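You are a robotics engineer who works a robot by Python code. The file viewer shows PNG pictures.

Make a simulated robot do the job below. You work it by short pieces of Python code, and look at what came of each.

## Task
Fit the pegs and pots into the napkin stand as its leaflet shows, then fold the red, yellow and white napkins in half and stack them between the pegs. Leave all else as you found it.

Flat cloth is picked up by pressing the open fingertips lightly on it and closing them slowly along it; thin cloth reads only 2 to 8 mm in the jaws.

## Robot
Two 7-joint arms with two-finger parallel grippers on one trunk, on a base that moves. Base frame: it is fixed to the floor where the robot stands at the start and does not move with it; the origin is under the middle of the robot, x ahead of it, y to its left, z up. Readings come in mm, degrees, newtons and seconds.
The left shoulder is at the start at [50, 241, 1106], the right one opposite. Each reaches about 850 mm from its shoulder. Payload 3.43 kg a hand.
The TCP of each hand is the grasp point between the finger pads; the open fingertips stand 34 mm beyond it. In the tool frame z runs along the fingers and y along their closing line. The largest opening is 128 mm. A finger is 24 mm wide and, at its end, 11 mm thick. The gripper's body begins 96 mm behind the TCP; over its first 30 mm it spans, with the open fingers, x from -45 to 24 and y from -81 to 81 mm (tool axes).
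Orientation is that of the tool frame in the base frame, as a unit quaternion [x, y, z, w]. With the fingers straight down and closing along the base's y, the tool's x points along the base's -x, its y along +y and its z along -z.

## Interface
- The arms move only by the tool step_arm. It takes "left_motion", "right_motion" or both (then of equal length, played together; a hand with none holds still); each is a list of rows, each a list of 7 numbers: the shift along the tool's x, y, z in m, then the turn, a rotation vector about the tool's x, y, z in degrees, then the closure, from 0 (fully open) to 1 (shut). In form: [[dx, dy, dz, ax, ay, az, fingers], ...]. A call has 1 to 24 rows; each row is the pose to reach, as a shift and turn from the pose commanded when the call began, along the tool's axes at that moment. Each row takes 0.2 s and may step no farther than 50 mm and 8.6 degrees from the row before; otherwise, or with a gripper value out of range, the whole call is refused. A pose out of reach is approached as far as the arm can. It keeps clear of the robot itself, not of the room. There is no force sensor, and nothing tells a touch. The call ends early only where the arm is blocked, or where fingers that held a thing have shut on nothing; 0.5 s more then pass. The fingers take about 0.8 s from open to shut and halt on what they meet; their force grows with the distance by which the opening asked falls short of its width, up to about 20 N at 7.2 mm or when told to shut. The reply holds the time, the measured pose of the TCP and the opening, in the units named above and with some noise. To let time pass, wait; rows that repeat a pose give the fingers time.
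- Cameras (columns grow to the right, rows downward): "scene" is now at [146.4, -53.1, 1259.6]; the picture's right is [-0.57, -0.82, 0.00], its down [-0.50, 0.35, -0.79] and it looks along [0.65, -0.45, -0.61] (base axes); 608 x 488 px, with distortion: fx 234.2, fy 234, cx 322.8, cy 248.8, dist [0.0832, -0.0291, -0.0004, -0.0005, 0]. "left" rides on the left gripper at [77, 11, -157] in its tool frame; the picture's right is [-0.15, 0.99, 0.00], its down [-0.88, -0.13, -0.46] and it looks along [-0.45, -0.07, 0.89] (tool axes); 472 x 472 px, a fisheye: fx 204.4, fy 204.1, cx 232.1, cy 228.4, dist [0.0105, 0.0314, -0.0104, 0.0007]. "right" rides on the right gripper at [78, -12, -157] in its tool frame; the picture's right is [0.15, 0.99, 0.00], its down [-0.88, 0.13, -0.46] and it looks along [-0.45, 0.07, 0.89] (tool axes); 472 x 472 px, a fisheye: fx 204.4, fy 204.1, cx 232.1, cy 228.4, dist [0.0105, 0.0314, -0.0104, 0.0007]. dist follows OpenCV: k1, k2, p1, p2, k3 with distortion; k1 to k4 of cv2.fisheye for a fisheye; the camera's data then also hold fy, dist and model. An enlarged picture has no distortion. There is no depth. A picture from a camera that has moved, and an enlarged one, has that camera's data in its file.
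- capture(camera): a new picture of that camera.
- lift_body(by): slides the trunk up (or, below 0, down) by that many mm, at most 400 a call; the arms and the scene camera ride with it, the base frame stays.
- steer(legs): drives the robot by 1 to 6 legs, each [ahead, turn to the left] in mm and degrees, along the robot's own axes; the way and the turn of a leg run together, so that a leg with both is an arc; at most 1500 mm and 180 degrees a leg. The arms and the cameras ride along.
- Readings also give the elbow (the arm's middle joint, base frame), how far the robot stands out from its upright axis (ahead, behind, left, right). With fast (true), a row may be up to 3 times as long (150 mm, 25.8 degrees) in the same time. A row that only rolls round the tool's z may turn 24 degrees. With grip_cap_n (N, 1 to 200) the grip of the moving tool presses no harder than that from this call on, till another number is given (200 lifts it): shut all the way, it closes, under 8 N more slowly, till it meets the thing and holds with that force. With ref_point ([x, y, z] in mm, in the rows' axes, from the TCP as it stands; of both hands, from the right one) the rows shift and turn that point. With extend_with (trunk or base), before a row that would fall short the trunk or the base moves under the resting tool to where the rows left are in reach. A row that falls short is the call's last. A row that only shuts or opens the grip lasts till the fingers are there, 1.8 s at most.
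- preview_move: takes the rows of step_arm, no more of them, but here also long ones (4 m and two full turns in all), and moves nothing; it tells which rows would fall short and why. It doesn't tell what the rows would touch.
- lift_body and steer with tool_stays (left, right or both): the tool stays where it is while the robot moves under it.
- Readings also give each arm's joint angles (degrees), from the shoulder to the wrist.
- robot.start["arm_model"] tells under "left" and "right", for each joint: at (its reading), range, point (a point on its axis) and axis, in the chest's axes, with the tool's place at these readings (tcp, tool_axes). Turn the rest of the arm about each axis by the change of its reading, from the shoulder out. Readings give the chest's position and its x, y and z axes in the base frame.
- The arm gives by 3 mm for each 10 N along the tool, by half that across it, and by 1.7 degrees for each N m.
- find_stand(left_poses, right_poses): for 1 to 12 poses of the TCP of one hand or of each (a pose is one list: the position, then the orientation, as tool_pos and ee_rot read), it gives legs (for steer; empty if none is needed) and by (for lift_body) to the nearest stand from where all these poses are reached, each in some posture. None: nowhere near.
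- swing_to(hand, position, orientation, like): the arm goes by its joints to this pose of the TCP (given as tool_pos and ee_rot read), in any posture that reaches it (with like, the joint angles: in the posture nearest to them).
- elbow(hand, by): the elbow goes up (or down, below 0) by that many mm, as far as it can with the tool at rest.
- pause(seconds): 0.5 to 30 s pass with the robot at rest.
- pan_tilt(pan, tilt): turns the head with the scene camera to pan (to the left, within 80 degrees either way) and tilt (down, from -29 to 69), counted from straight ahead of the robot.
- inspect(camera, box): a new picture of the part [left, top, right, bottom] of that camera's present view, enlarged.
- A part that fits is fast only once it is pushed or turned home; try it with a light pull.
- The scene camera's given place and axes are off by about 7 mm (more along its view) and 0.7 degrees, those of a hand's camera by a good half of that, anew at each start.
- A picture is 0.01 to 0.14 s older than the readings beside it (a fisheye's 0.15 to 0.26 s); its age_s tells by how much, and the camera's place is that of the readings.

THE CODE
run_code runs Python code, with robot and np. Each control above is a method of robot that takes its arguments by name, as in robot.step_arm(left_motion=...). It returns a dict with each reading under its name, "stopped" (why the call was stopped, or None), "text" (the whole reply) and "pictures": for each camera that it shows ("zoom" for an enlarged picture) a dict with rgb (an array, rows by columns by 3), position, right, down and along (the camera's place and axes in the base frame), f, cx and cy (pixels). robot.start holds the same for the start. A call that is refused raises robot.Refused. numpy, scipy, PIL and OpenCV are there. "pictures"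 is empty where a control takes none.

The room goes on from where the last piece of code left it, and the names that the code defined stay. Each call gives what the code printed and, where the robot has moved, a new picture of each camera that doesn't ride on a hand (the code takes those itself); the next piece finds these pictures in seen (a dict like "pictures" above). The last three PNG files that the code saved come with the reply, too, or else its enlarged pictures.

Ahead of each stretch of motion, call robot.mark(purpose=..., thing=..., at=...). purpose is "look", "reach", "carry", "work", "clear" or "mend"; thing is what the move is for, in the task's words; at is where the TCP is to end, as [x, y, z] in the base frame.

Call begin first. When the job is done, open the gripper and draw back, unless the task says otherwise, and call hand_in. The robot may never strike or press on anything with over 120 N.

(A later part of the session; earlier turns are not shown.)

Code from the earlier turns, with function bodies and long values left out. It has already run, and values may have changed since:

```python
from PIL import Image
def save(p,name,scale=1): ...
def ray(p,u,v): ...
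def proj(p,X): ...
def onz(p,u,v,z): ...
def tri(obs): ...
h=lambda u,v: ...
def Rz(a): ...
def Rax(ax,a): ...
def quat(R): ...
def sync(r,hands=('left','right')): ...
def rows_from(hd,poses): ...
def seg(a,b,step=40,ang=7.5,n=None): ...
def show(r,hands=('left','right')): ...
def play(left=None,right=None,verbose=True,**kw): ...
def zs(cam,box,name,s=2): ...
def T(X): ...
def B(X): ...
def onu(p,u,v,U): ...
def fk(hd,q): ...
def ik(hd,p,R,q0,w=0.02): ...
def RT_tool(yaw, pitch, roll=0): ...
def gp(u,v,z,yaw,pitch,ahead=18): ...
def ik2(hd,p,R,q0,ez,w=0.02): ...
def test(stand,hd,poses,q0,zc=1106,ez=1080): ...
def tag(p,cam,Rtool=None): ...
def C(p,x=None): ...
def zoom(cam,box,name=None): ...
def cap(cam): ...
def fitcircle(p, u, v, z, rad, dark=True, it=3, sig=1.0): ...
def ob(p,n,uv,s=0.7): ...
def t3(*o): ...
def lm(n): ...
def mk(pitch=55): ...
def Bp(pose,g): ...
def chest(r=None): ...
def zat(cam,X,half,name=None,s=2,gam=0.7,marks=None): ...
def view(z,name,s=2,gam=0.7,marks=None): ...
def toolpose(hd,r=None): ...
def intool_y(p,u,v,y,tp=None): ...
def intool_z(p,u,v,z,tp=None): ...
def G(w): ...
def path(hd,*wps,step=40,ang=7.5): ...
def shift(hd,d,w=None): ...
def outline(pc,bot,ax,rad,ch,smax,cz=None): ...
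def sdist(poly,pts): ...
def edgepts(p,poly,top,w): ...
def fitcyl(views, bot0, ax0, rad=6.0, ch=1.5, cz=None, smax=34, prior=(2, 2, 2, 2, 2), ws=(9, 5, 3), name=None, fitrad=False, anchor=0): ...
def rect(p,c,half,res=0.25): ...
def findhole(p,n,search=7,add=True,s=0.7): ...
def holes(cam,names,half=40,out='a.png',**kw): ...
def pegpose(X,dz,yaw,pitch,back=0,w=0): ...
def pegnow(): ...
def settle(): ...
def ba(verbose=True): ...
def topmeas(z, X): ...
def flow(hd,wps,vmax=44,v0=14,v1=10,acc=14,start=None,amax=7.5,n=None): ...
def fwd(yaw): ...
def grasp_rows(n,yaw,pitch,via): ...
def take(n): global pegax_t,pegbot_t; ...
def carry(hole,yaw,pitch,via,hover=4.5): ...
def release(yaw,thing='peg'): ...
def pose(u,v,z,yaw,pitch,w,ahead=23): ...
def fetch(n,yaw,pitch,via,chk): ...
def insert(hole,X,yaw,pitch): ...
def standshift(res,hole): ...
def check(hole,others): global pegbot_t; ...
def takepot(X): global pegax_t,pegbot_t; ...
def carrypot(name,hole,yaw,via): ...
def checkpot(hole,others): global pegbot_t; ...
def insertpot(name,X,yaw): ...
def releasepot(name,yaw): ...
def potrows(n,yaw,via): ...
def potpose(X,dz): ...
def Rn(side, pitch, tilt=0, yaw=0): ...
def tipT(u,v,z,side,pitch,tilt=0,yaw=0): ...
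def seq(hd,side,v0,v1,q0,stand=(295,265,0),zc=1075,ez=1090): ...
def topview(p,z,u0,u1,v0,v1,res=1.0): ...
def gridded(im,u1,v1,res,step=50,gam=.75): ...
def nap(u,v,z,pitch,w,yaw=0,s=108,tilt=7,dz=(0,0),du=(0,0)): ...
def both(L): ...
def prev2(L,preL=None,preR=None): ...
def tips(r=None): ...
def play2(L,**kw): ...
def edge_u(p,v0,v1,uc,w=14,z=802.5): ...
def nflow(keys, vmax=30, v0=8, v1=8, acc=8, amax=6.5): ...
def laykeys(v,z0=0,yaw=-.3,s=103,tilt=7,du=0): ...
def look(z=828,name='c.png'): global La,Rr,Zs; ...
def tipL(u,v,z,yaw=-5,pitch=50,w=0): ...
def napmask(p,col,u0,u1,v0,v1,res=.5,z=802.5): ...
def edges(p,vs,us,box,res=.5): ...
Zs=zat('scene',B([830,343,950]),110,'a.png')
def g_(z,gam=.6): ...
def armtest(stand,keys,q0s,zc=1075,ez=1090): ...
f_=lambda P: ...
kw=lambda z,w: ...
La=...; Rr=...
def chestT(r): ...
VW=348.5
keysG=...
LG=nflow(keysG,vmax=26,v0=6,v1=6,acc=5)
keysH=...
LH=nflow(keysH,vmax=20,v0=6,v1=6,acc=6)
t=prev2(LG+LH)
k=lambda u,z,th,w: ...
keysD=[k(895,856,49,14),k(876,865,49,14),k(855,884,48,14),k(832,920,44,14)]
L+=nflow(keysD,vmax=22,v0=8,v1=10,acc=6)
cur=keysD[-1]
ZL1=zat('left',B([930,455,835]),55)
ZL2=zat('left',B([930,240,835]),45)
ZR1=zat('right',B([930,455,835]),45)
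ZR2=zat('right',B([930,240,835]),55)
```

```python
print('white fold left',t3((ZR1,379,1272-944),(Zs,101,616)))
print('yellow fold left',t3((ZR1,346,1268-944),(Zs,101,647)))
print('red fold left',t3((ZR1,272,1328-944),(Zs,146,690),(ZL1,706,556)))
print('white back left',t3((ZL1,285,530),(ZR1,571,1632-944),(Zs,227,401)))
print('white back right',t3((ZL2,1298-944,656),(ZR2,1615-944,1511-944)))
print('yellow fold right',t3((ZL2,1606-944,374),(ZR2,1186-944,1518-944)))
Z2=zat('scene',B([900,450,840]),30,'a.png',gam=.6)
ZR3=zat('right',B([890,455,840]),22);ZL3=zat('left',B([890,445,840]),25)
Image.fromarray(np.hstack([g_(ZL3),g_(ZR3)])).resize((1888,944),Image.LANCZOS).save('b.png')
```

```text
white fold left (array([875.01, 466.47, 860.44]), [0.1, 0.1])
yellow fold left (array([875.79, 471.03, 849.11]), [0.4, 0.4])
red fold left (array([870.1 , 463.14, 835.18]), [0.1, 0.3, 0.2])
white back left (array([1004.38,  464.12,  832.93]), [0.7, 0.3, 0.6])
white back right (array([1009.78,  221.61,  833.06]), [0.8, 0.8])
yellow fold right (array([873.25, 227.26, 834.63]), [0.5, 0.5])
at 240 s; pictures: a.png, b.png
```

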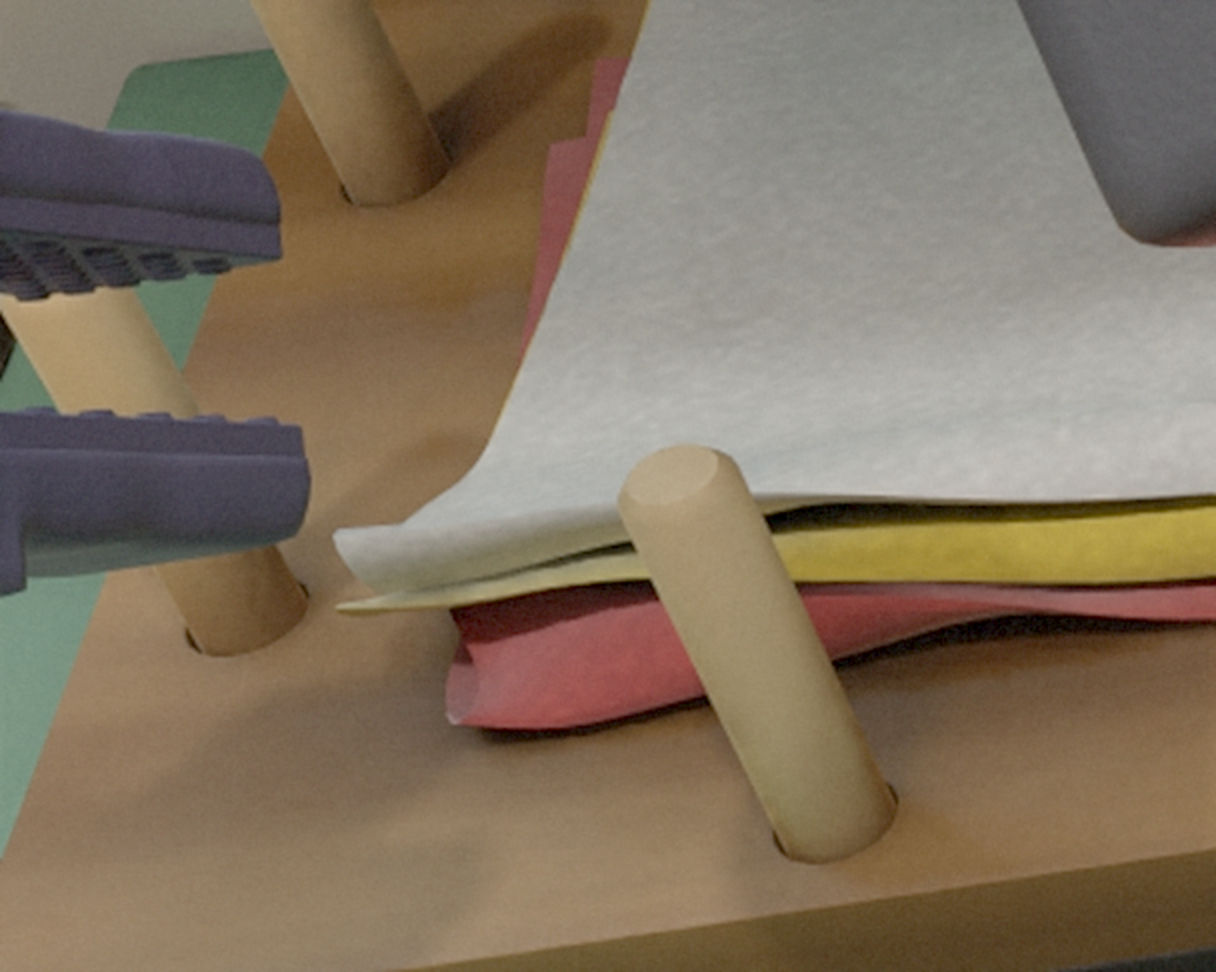

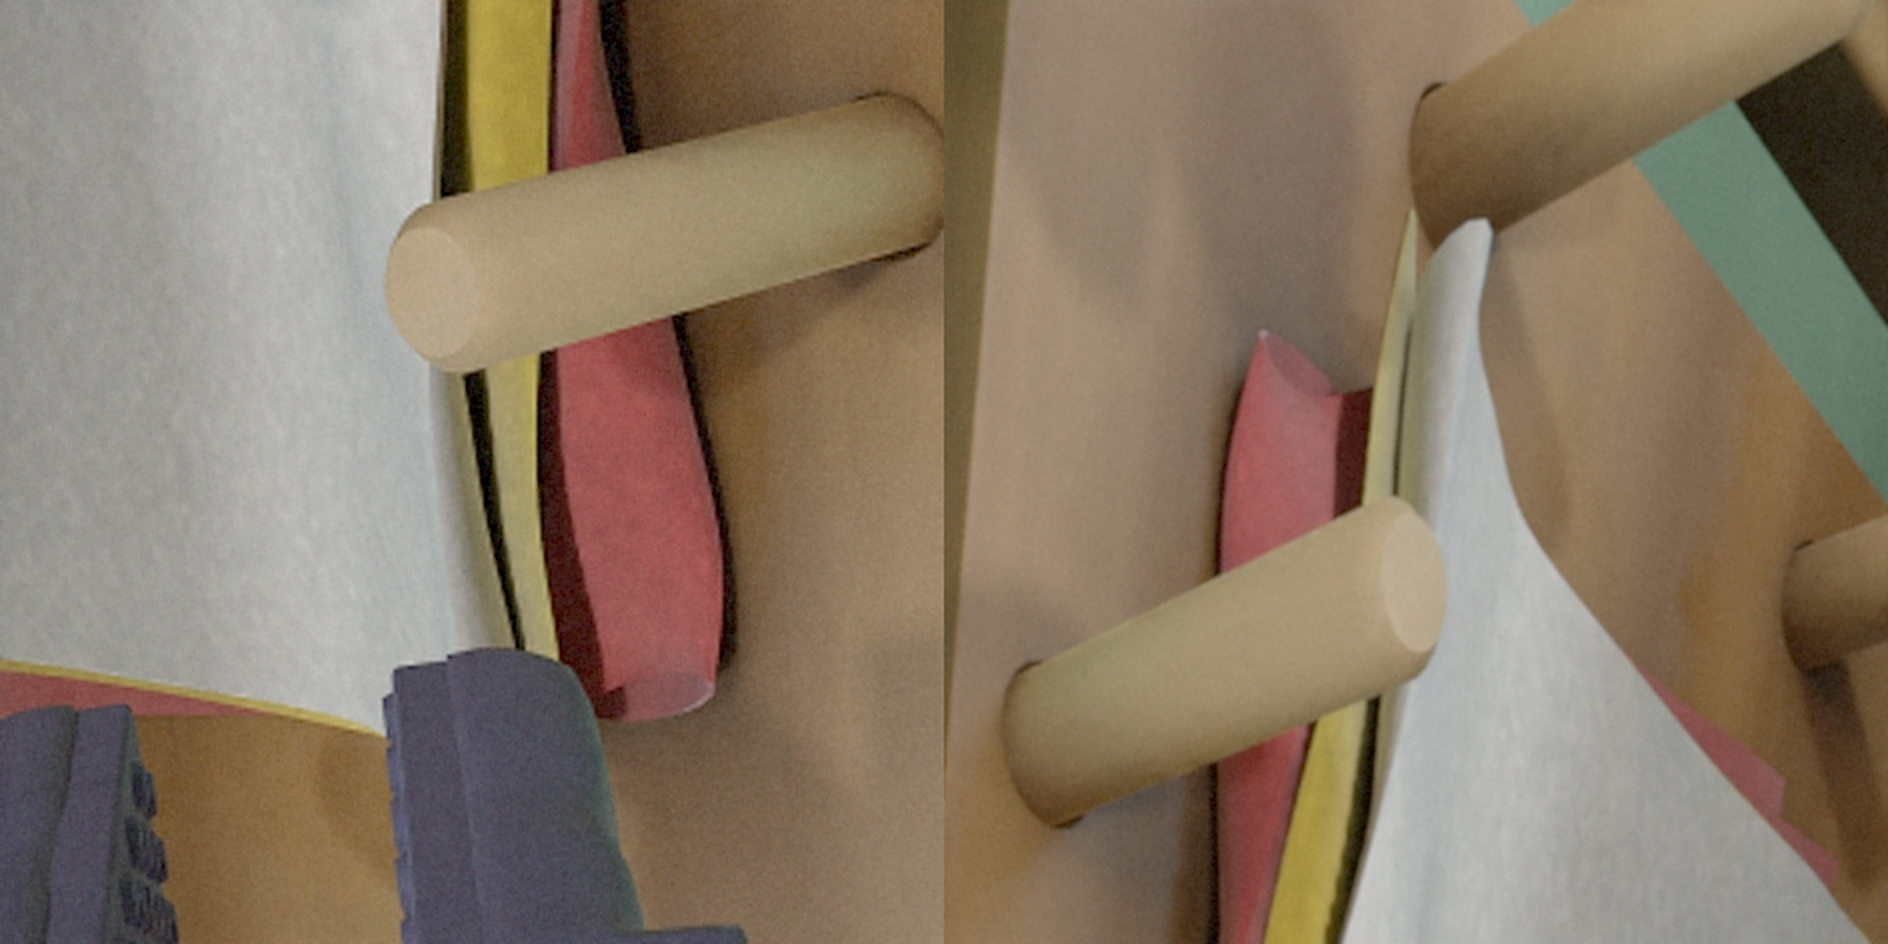

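```python
print('red top corner',t3((ZR3,1783-944,778),(Z2,551,145),(ZL1,367,566)))
print('red bottom corner',t3((ZR3,1838-944,868),(Z2,597,58),(ZL1,324,551)))
print('yellow bottom corner',t3((Z2,611,113),(ZL1,350,540)))
print('red valley',t3((ZR3,1338-944,394),(Z2,466,648),(ZL3,607,692)))
print('red front',t3((ZR3,1263-944,332),(Z2,452,720),(ZL3,714,684)))
print('red face top seen',T(onz(C(Z2),*h(452,608),845)),T(onz(C(ZR3),*h(1372-944,388),845)),t3((ZR3,1372-944,388),(Z2,452,608)))
```

```text
red top corner (array([972.59, 471.05, 834.11]), [0.4, 0.2, 0.3])
red bottom corner (array([990.54, 468.79, 833.  ]), [0.6, 0.3, 0.9])
yellow bottom corner (array([981.52, 466.19, 830.78]), [0.3, 0.3])
red valley (array([880.08, 463.03, 836.29]), [0.4, 0.3, 0.1])
red front (array([868.09, 461.77, 836.81]), [0.5, 0.1, 0.4])
red face top seen [877.07 460.68 845.  ] [877.42 459.7  845.  ] (array([880.75, 462.51, 841.49]), [0.1, 0.1])
at 240 s; pictures: none, as the robot has not moved
```

```python
keysZ=[cur,(775,322,945,37,60,-.3,130,6),(700,275,960,25,128,0,177,4)]
LZ=nflow(keysZ,vmax=30,v0=8,v1=6,acc=7);print(len(LZ))
t=prev2(LZ)
if 'every row' in t:
    robot.mark(purpose='clear',thing='napkin stand',at=list(LZ[-1][0][0]))
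    r=play2(LZ);cur=keysZ[-1]
    Zf=zat('scene',B([930,300,845]),110,'a.png',gam=.6)
    La=zat('left',B([940,343,835]),90);Rr=zat('right',B([940,200,835]),80)
    Image.fromarray(np.hstack([g_(La),g_(Rr)])).resize((1888,944),Image.LANCZOS).save('b.png')
```

```text
8
every row is in reach
t 241.8 None tips [700.22 451.7  959.87] [699.35  96.37 960.03] err [ 0.17 -0.53 -0.14] [-0.56 -1.75  0.06] w 127.9 127.7
at 242 s; pictures: scene, a.png, b.png
```

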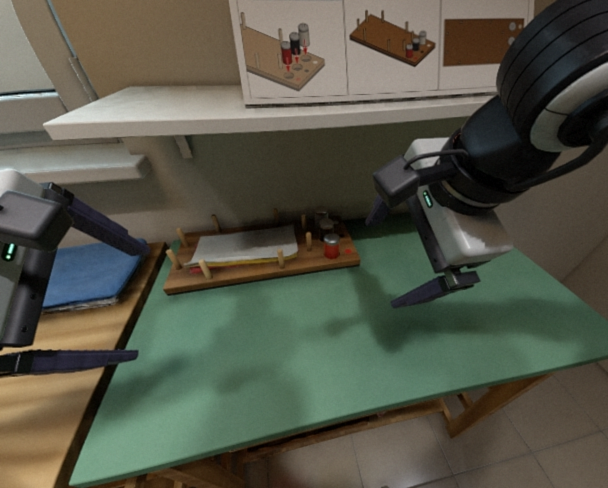

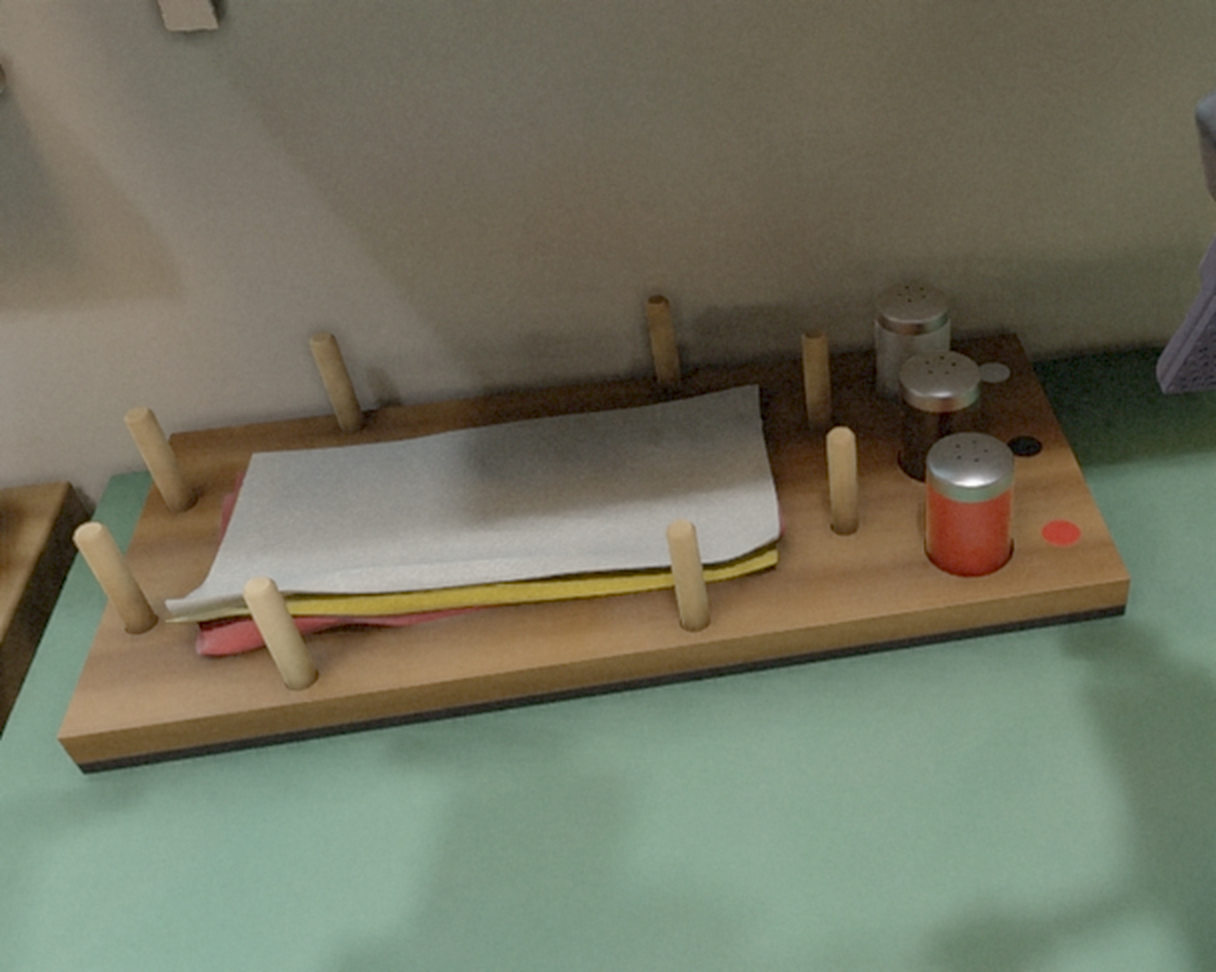

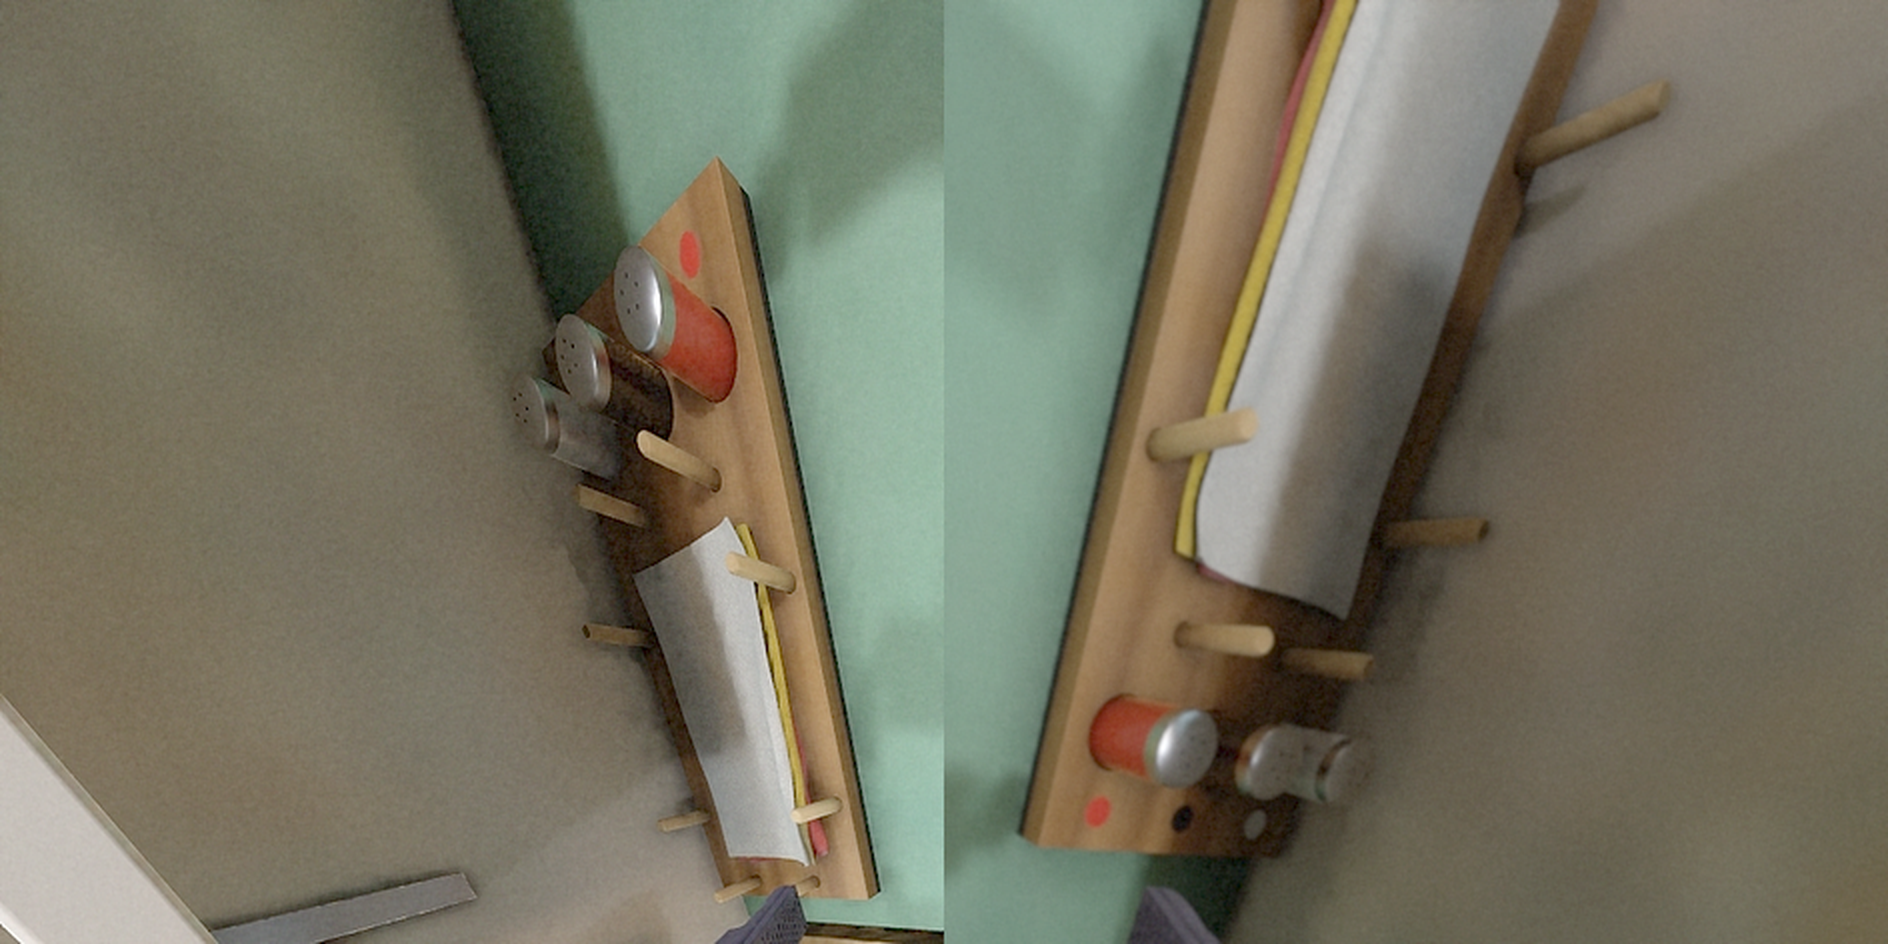

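```python
for n,a,b,c in [('red pot',(970,452),(631,298),(1195-944,746)),('black pot',(939,366),(570,358),None),('white pot',(912,296),(522,410),(1352-944,768)),
   ('F2',(681,527),(731,563),(1249-944,425)),('R1',(841,434),(643,441),(1266-944,639)),('R2',(815,335),(578,494),(1368-944,664)),('B2',(657,300),(586,631),(1484-944,529)),('B1',(322,339),(661,825),(1664-944,97)),('F1',(259,585),(798,816),None),('L2',(138,413),(718,895),None)]:
    o=[(Zf,*a),(La,*b)]+([(Rr,*c)] if c else [])
    print(n,t3(*o))
print('L1 on z=878.5',T(onz(C(Zf),*h(88,530),878.5)))
```

```text
red pot (array([872.73, 140.82, 880.14]), [2.4, 3.0, 1.0])
black pot (array([936.25, 139.46, 879.78]), [3.1, 3.1])
white pot (array([997.72, 140.44, 879.43]), [3.6, 2.0, 1.7])
F2 (array([852.16, 262.83, 878.52]), [2.3, 2.8, 0.5])
R1 (array([894.95, 191.61, 881.11]), [2.4, 3.3, 1.0])
R2 (array([973.37, 191.75, 880.09]), [3.0, 3.7, 0.8])
B2 (array([1021.72,  262.47,  880.02]), [2.4, 3.3, 1.0])
B1 (array([1021.72,  419.43,  880.01]), [1.9, 3.6, 1.8])
F1 (array([845.77, 420.27, 884.  ]), [2.9, 2.9])
L2 (array([959.16, 484.1 , 890.95]), [2.8, 2.8])
L1 on z=878.5 [903.73 495.15 878.5 ]
at 242 s; pictures: none, as the robot has not moved
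```

```python
PK={'F1':(855,423),'F2':(855,263),'B1':(1029,422),'B2':(1028,262),'L1':(903,495),'L2':(982,494),'R1':(901,191),'R2':(981,191)}
Zf=zat('scene',B([930,300,845]),110,'a.png',gam=.6,marks=[B([*p,878.5]) for p in PK.values()]+[B([u,138,878]) for u in(876,941,1006)])
Rr=zat('right',B([940,200,835]),80,'b.png',gam=.6,marks=[B([*p,878.5]) for p in PK.values()]+[B([u,138,878]) for u in(876,941,1006)])
```

```text
at 242 s; pictures: a.png, b.png
```

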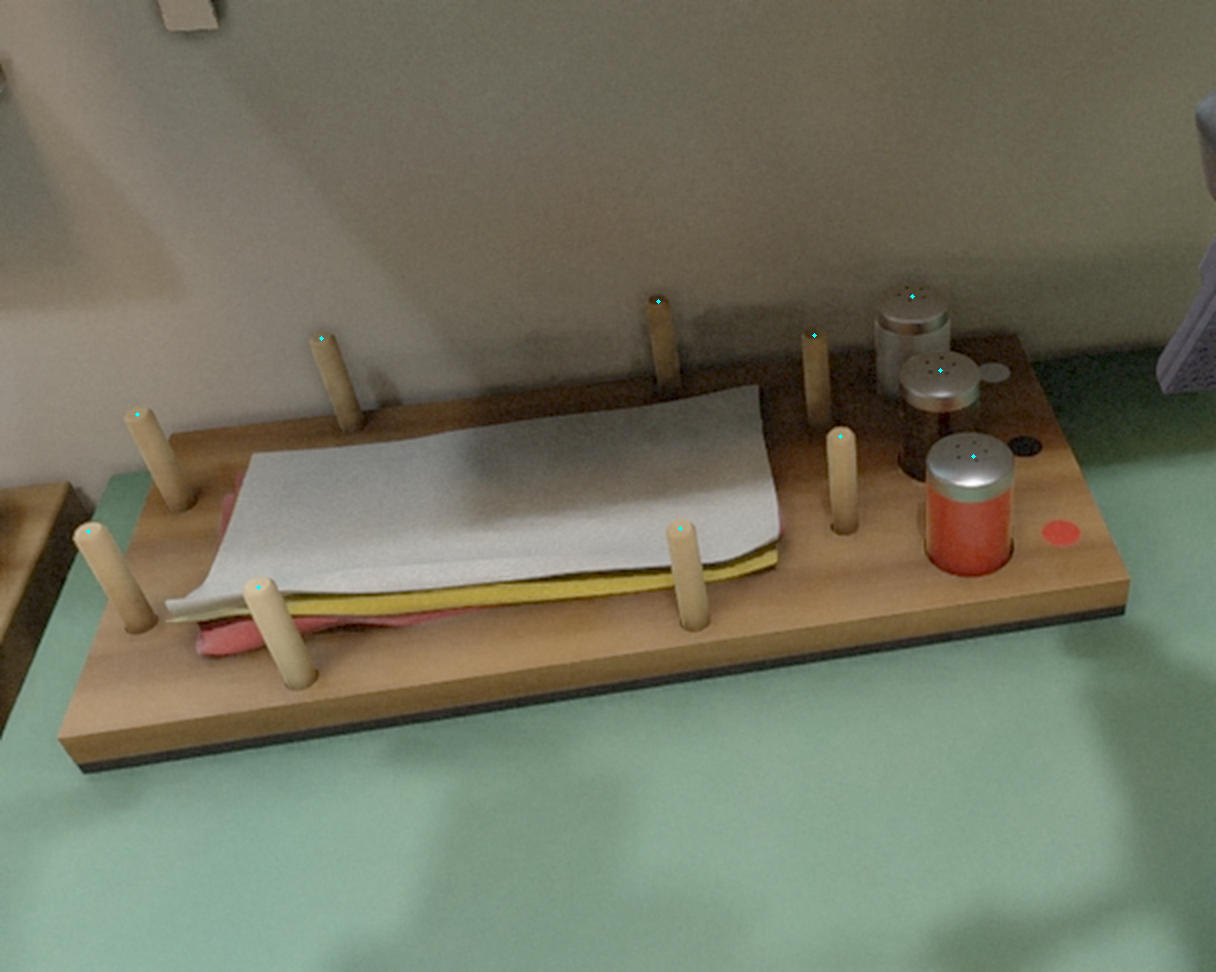

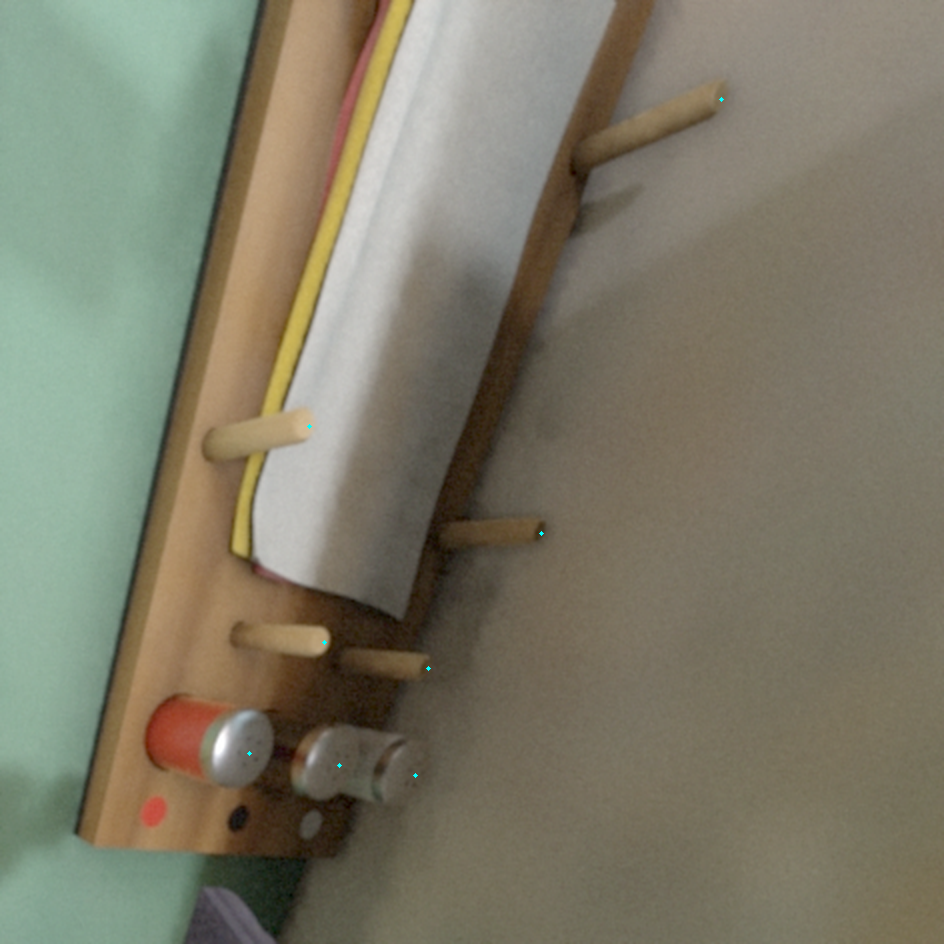

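Request:
hand_in()

```text
Handed in.
```

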